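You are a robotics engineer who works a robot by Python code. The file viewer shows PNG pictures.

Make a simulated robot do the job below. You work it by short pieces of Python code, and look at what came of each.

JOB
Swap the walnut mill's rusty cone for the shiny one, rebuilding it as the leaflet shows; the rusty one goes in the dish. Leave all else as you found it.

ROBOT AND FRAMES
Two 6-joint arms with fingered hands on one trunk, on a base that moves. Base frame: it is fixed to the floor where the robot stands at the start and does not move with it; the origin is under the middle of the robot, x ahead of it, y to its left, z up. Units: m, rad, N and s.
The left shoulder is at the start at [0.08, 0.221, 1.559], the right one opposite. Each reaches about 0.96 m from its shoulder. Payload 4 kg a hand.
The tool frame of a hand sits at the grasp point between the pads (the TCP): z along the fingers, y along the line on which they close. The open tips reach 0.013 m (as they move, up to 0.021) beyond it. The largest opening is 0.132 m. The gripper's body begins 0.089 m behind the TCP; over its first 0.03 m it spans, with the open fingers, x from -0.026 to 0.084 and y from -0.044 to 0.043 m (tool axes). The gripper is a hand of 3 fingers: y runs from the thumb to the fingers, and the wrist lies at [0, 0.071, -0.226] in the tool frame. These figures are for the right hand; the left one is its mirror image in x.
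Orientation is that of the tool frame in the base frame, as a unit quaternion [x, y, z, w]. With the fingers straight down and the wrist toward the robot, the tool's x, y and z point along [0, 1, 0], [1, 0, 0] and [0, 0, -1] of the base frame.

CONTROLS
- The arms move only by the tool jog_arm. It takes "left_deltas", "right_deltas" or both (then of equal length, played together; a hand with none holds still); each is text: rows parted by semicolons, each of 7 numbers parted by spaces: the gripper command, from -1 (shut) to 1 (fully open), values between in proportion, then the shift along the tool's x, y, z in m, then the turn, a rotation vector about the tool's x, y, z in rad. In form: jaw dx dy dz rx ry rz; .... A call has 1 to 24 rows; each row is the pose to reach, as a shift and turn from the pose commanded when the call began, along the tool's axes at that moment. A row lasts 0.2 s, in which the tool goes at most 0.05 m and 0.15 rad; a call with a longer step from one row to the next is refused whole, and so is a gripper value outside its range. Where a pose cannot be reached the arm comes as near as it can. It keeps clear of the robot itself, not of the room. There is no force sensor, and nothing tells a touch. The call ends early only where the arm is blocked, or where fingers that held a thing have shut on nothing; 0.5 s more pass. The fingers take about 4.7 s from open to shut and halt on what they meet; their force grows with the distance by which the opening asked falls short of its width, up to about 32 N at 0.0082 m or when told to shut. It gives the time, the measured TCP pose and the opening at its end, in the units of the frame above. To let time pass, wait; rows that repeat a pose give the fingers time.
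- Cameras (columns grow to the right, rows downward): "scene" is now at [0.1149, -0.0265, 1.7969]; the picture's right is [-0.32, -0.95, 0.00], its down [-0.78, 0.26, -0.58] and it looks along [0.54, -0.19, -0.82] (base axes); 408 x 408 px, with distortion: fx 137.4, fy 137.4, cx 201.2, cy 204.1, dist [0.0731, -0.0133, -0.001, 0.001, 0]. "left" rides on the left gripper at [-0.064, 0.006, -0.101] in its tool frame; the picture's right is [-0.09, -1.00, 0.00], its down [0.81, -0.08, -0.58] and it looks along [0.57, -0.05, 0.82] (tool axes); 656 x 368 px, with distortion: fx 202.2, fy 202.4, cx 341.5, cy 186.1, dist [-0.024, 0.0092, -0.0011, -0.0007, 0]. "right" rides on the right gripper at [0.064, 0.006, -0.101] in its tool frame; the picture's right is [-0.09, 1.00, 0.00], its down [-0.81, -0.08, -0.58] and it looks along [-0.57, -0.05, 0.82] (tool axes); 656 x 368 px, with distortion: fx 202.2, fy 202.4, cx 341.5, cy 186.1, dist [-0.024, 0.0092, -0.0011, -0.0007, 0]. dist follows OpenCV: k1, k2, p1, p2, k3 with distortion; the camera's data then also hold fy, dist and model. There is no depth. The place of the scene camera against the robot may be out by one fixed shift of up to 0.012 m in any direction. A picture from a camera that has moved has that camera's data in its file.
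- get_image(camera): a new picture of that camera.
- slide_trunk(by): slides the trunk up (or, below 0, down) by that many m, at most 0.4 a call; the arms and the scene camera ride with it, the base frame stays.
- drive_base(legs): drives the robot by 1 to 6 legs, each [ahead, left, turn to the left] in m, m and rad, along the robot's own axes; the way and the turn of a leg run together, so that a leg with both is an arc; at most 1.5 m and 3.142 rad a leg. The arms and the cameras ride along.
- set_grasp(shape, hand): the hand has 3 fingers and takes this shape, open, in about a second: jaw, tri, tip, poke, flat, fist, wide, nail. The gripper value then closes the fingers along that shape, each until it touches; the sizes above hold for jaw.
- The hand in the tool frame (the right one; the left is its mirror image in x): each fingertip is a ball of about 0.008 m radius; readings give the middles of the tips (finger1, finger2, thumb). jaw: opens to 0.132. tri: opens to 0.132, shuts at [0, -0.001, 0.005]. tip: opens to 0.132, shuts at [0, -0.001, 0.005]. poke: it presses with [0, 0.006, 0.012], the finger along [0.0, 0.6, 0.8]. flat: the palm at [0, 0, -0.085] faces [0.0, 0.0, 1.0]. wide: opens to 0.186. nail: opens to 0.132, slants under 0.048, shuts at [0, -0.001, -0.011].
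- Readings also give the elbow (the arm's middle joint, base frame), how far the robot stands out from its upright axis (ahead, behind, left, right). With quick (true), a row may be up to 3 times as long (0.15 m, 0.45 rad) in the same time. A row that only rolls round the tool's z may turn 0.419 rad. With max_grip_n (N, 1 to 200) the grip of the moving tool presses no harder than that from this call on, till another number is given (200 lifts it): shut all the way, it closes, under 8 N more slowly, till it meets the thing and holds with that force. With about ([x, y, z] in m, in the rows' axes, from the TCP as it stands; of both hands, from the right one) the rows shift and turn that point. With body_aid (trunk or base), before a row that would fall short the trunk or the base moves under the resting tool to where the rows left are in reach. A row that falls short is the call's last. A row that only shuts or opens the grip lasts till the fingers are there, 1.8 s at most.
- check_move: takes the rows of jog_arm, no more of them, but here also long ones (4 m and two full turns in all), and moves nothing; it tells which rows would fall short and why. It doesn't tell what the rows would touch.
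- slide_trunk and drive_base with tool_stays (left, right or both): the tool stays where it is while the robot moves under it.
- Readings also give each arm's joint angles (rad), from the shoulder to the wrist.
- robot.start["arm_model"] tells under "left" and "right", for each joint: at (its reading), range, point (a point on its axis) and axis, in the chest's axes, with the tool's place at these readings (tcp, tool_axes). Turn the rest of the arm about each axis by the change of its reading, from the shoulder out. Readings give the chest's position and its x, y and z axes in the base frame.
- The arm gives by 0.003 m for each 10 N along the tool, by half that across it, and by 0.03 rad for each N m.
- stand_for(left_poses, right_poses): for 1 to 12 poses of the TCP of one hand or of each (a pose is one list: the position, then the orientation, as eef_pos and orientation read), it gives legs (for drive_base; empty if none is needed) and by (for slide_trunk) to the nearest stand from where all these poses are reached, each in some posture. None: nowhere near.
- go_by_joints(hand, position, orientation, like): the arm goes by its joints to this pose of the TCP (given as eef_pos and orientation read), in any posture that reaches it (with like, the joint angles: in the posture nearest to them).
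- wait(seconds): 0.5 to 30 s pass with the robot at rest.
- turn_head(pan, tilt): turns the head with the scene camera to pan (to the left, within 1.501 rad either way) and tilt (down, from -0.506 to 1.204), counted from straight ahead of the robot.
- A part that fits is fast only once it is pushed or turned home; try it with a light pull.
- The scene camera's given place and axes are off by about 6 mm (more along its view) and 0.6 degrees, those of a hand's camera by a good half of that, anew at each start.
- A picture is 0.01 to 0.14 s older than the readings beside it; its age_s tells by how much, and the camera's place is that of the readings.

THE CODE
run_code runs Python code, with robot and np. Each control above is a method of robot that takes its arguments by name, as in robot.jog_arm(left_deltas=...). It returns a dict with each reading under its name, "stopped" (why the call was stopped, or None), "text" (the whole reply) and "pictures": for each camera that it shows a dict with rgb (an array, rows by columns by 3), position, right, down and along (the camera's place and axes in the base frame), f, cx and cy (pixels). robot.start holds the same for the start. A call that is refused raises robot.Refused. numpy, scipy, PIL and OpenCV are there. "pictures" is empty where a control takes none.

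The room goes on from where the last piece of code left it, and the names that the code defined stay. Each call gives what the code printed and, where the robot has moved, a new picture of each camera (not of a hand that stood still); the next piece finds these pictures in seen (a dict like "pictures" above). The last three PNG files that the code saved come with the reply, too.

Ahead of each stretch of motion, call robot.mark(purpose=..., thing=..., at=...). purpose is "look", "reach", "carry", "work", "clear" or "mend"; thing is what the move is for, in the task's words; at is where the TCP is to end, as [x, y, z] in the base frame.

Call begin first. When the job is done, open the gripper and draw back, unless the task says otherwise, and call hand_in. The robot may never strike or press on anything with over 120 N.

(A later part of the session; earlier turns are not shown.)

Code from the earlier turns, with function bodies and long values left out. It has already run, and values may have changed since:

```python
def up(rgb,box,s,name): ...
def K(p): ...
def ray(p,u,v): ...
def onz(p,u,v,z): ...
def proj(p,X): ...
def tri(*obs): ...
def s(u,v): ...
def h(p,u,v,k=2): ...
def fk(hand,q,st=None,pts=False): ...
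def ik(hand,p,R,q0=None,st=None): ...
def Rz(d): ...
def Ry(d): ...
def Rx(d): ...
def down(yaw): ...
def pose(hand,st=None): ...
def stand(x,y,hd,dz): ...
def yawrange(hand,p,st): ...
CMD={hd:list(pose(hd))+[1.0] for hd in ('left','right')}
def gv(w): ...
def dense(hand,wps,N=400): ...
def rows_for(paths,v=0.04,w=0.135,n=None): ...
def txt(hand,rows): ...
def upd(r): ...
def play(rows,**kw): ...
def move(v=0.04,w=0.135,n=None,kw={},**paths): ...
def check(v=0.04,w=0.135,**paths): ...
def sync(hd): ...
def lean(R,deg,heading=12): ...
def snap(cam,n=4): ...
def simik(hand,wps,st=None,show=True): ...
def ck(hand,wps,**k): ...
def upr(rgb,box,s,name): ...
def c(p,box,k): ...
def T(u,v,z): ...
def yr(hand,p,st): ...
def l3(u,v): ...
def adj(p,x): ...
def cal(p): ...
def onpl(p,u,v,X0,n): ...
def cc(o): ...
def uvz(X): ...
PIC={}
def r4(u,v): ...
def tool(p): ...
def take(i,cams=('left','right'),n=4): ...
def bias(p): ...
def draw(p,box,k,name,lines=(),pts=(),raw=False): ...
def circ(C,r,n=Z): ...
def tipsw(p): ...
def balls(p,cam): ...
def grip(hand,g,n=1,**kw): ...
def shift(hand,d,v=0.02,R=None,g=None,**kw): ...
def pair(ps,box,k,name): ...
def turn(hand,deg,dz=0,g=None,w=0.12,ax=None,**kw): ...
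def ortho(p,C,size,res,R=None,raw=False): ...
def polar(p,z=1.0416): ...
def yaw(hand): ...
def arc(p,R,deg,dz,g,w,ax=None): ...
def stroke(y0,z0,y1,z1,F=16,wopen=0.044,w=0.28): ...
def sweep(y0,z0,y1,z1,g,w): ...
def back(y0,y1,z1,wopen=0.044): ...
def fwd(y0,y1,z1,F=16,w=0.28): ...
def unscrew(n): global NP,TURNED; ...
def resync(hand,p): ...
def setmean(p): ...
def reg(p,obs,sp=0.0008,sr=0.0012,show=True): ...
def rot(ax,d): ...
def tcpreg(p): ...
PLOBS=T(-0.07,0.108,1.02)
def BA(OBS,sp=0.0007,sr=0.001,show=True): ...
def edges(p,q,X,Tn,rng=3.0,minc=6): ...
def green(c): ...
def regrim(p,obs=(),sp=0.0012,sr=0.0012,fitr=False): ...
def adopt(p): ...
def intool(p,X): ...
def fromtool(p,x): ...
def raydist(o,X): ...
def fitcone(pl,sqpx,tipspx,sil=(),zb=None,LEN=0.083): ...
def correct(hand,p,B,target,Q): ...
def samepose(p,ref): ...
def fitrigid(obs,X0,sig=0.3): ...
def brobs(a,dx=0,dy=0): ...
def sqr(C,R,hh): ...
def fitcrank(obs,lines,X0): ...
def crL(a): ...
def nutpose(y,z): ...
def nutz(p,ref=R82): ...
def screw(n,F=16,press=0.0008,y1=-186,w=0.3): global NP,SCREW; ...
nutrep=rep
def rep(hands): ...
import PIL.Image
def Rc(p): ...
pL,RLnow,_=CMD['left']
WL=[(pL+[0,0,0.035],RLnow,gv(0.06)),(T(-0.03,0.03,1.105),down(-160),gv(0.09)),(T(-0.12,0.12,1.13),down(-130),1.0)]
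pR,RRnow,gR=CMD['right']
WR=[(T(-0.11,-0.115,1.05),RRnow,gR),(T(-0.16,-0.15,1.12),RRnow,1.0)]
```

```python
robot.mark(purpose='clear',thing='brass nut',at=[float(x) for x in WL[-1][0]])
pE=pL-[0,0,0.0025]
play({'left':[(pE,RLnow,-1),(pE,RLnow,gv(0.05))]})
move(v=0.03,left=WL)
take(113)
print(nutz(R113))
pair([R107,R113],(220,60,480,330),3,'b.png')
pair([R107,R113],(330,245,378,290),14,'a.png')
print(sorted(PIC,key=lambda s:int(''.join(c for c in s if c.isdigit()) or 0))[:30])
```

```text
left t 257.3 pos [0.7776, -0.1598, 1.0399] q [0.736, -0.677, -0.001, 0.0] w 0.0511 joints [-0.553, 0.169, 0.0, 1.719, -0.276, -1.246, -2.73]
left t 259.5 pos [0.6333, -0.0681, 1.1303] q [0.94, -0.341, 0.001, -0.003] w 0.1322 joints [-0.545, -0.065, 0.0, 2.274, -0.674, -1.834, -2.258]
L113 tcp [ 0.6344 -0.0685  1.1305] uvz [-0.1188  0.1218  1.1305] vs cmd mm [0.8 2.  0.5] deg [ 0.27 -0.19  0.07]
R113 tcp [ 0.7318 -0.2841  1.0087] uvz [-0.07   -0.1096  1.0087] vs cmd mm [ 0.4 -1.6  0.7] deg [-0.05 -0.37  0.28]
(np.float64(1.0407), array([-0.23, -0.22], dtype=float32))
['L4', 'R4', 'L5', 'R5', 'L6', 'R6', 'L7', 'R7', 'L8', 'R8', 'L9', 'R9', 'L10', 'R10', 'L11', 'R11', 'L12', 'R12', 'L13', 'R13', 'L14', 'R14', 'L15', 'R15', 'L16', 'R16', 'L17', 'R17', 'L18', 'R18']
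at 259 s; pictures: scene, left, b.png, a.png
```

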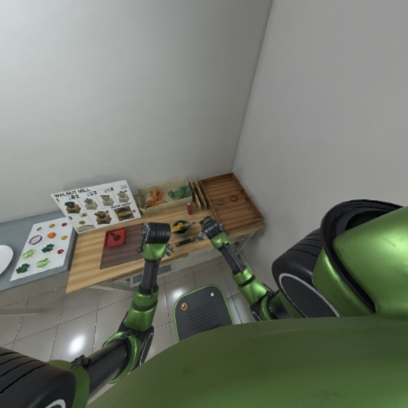

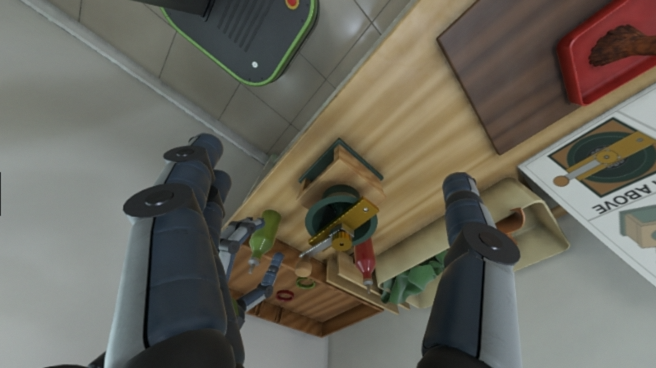

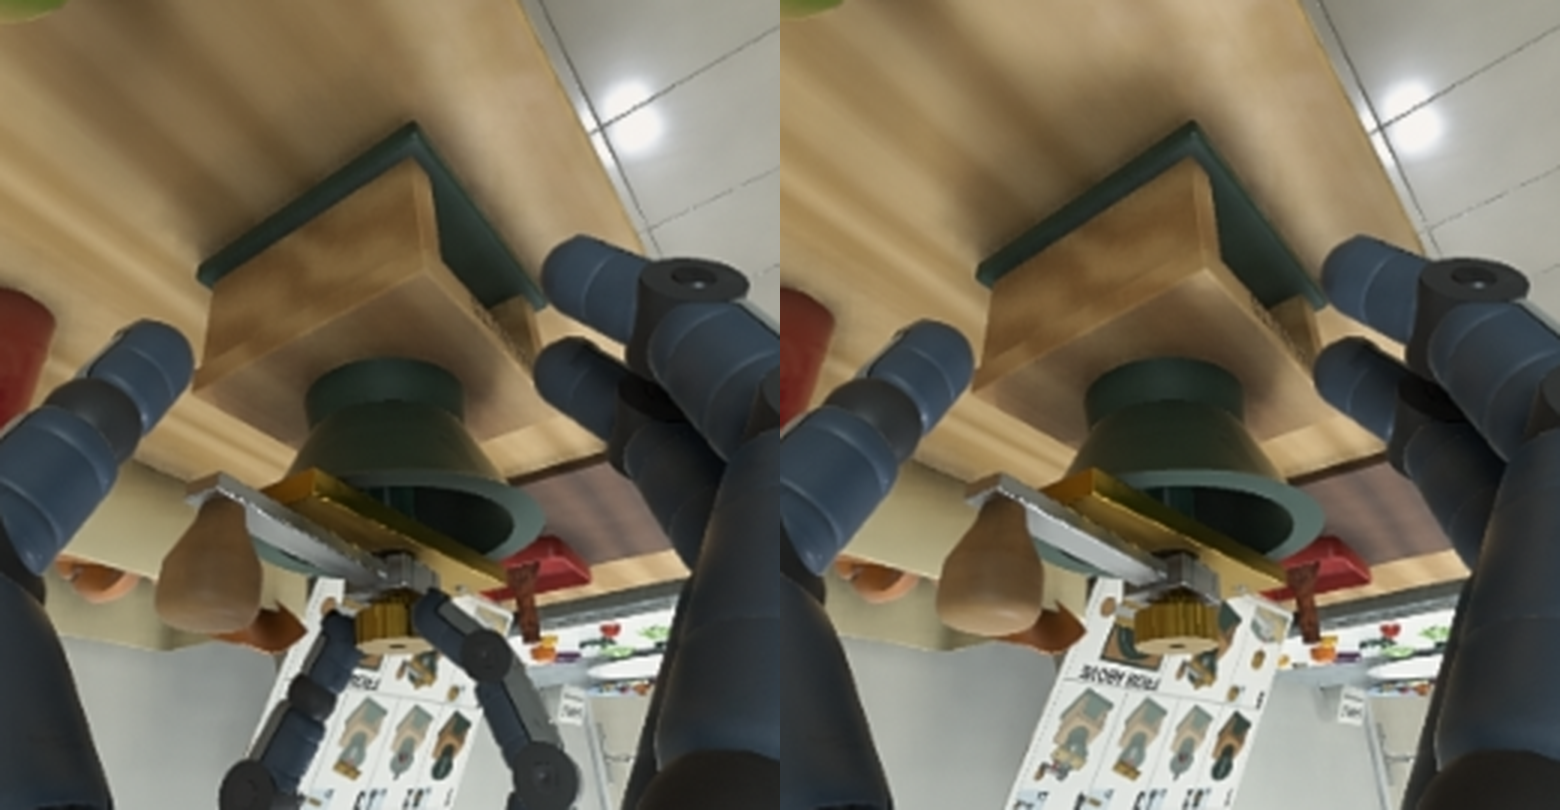

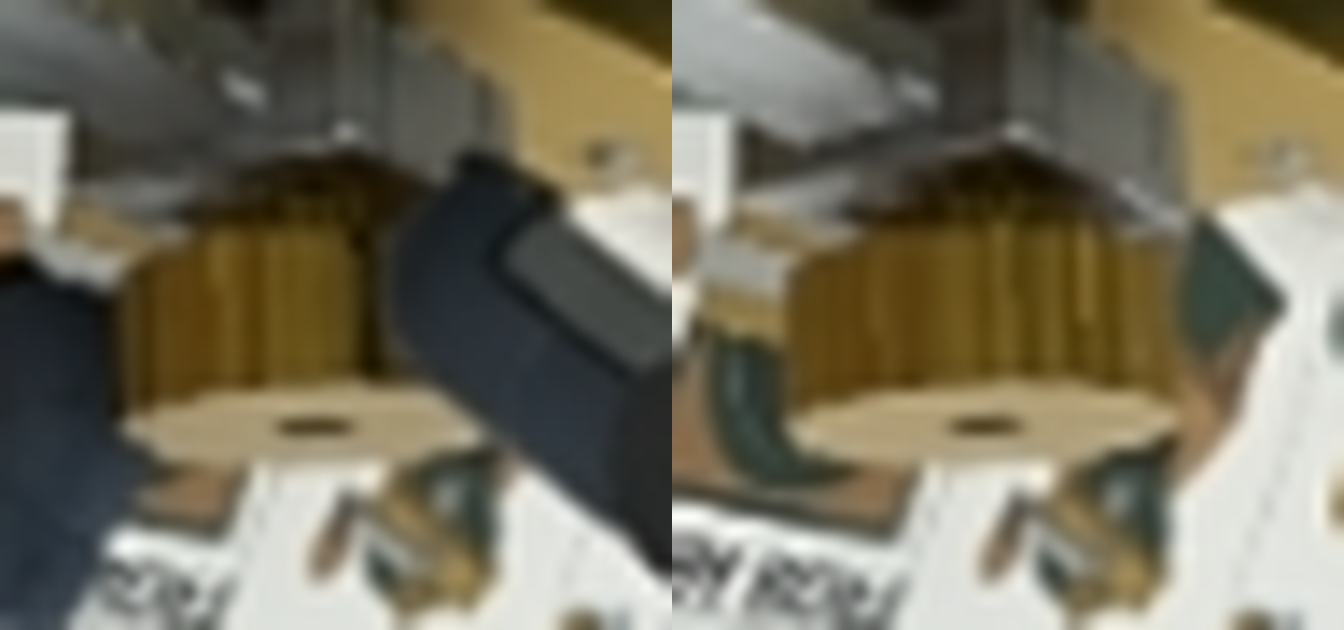

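```python
robot.mark(purpose='clear',thing='walnut mill',at=[float(x) for x in WR[-1][0]])
move(v=0.03,right=WR)
take(114)
s=snap('scene',4)
PIL.Image.fromarray(s['rgb']).crop((40,160,280,300)).resize((1440,840),PIL.Image.LANCZOS).save('a.png')
PIL.Image.fromarray(L114['rgb']).crop((230,0,656,330)).rotate(180).resize((1278,990),PIL.Image.LANCZOS).save('b.png')
s0=robot.start['pictures']['scene']
PIL.Image.fromarray(s0['rgb']).crop((60,130,300,270)).resize((1440,840),PIL.Image.LANCZOS).save('c.png')
```

```text
right t 261.6 pos [0.6533, -0.3431, 1.1212] q [-0.566, 0.805, 0.101, 0.144] w 0.1308 joints [-0.14, -0.485, 0.0, 2.534, -0.23, -1.311, -2.328]
L114 tcp [ 0.6341 -0.0686  1.131 ] uvz [-0.1191  0.1217  1.131 ] vs cmd mm [0.5 1.9 1. ] deg [ 0.41 -0.03 -0.01]
R114 tcp [ 0.6536 -0.3427  1.1204] uvz [-0.1589 -0.1501  1.1204] vs cmd mm [1.1 0.1 0.4] deg [ 0.03 -0.28  0.2 ]
at 262 s; pictures: scene, right, a.png, b.png, c.png
```

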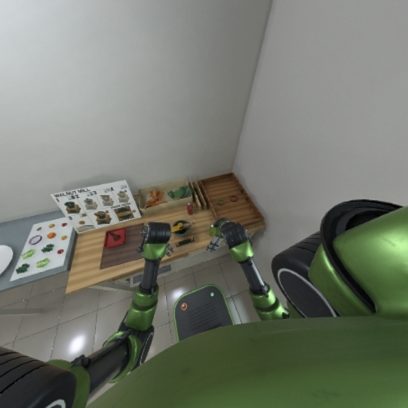

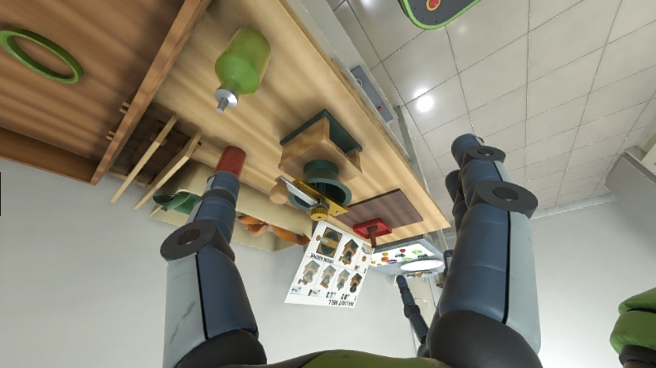

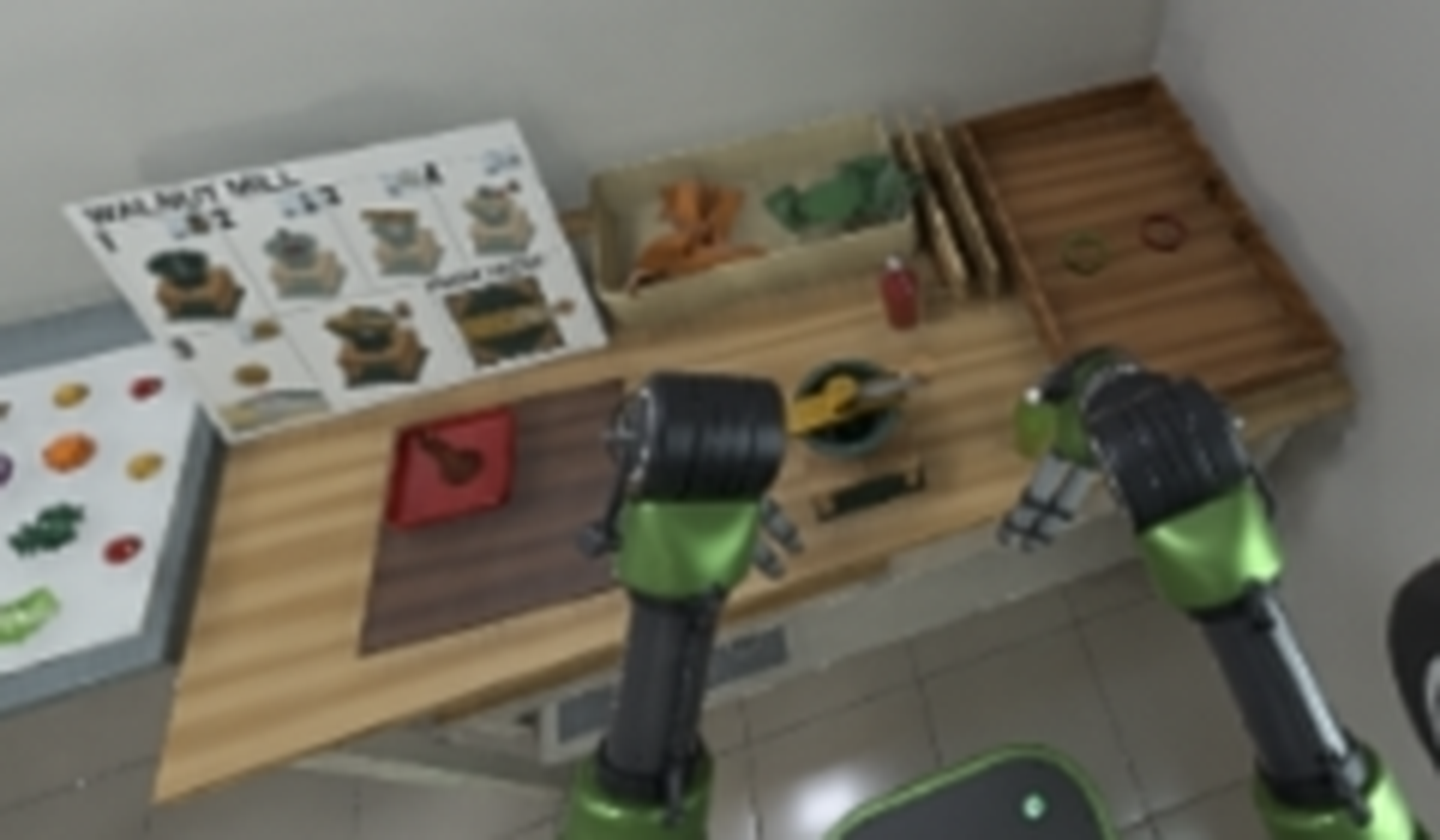

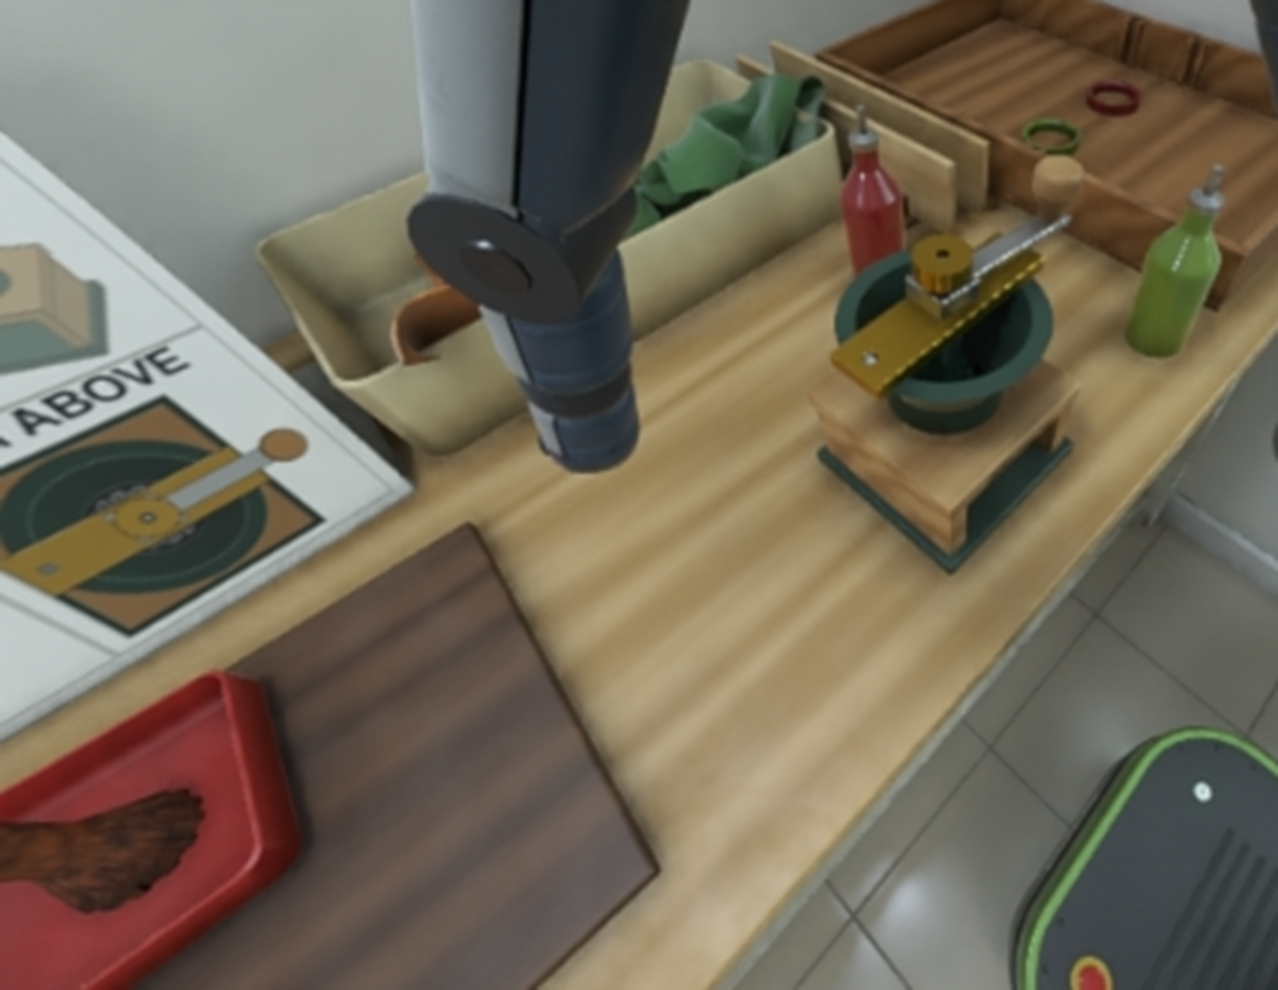

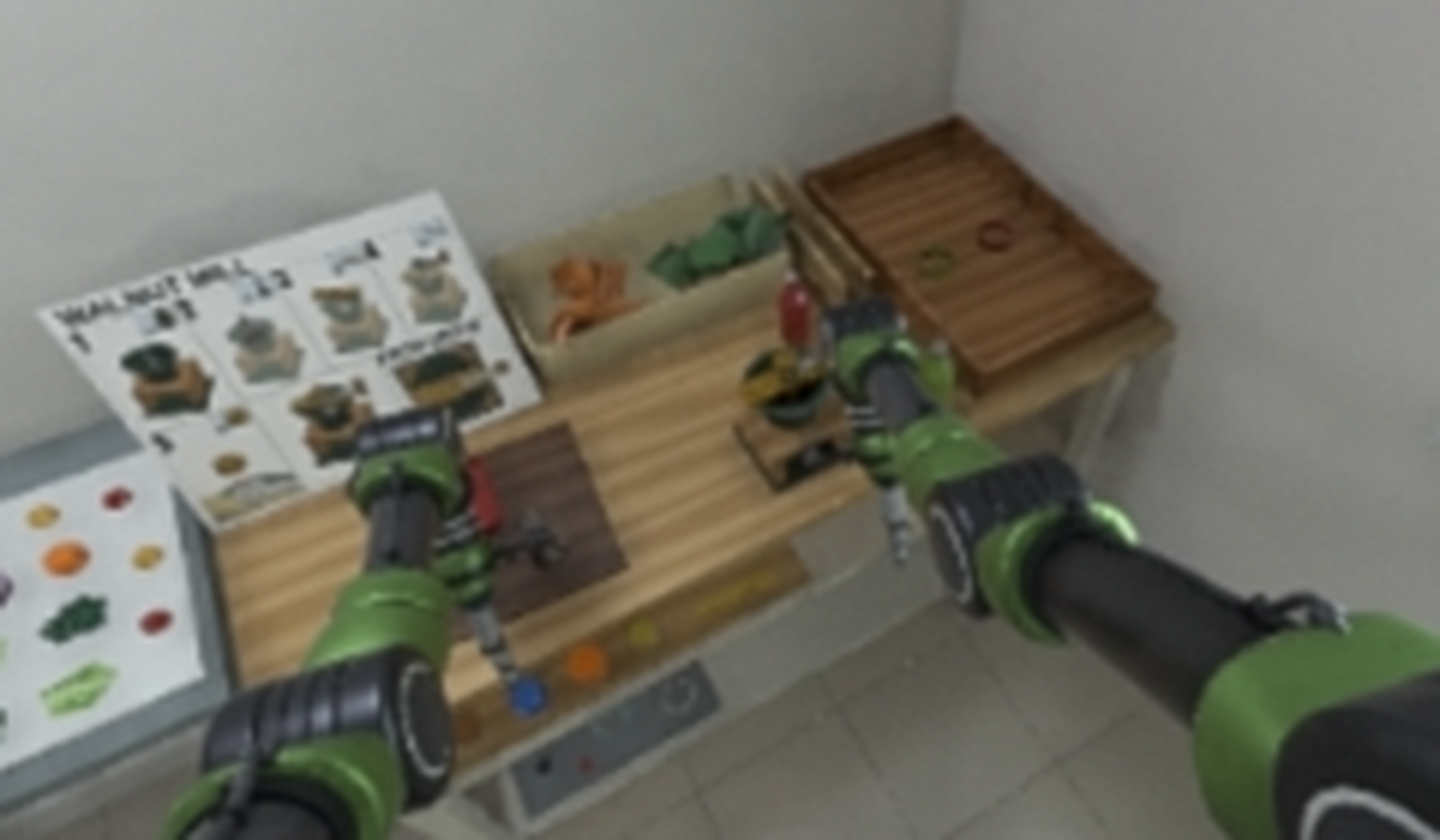

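Request:
hand_in()

```text
Handed in.
```

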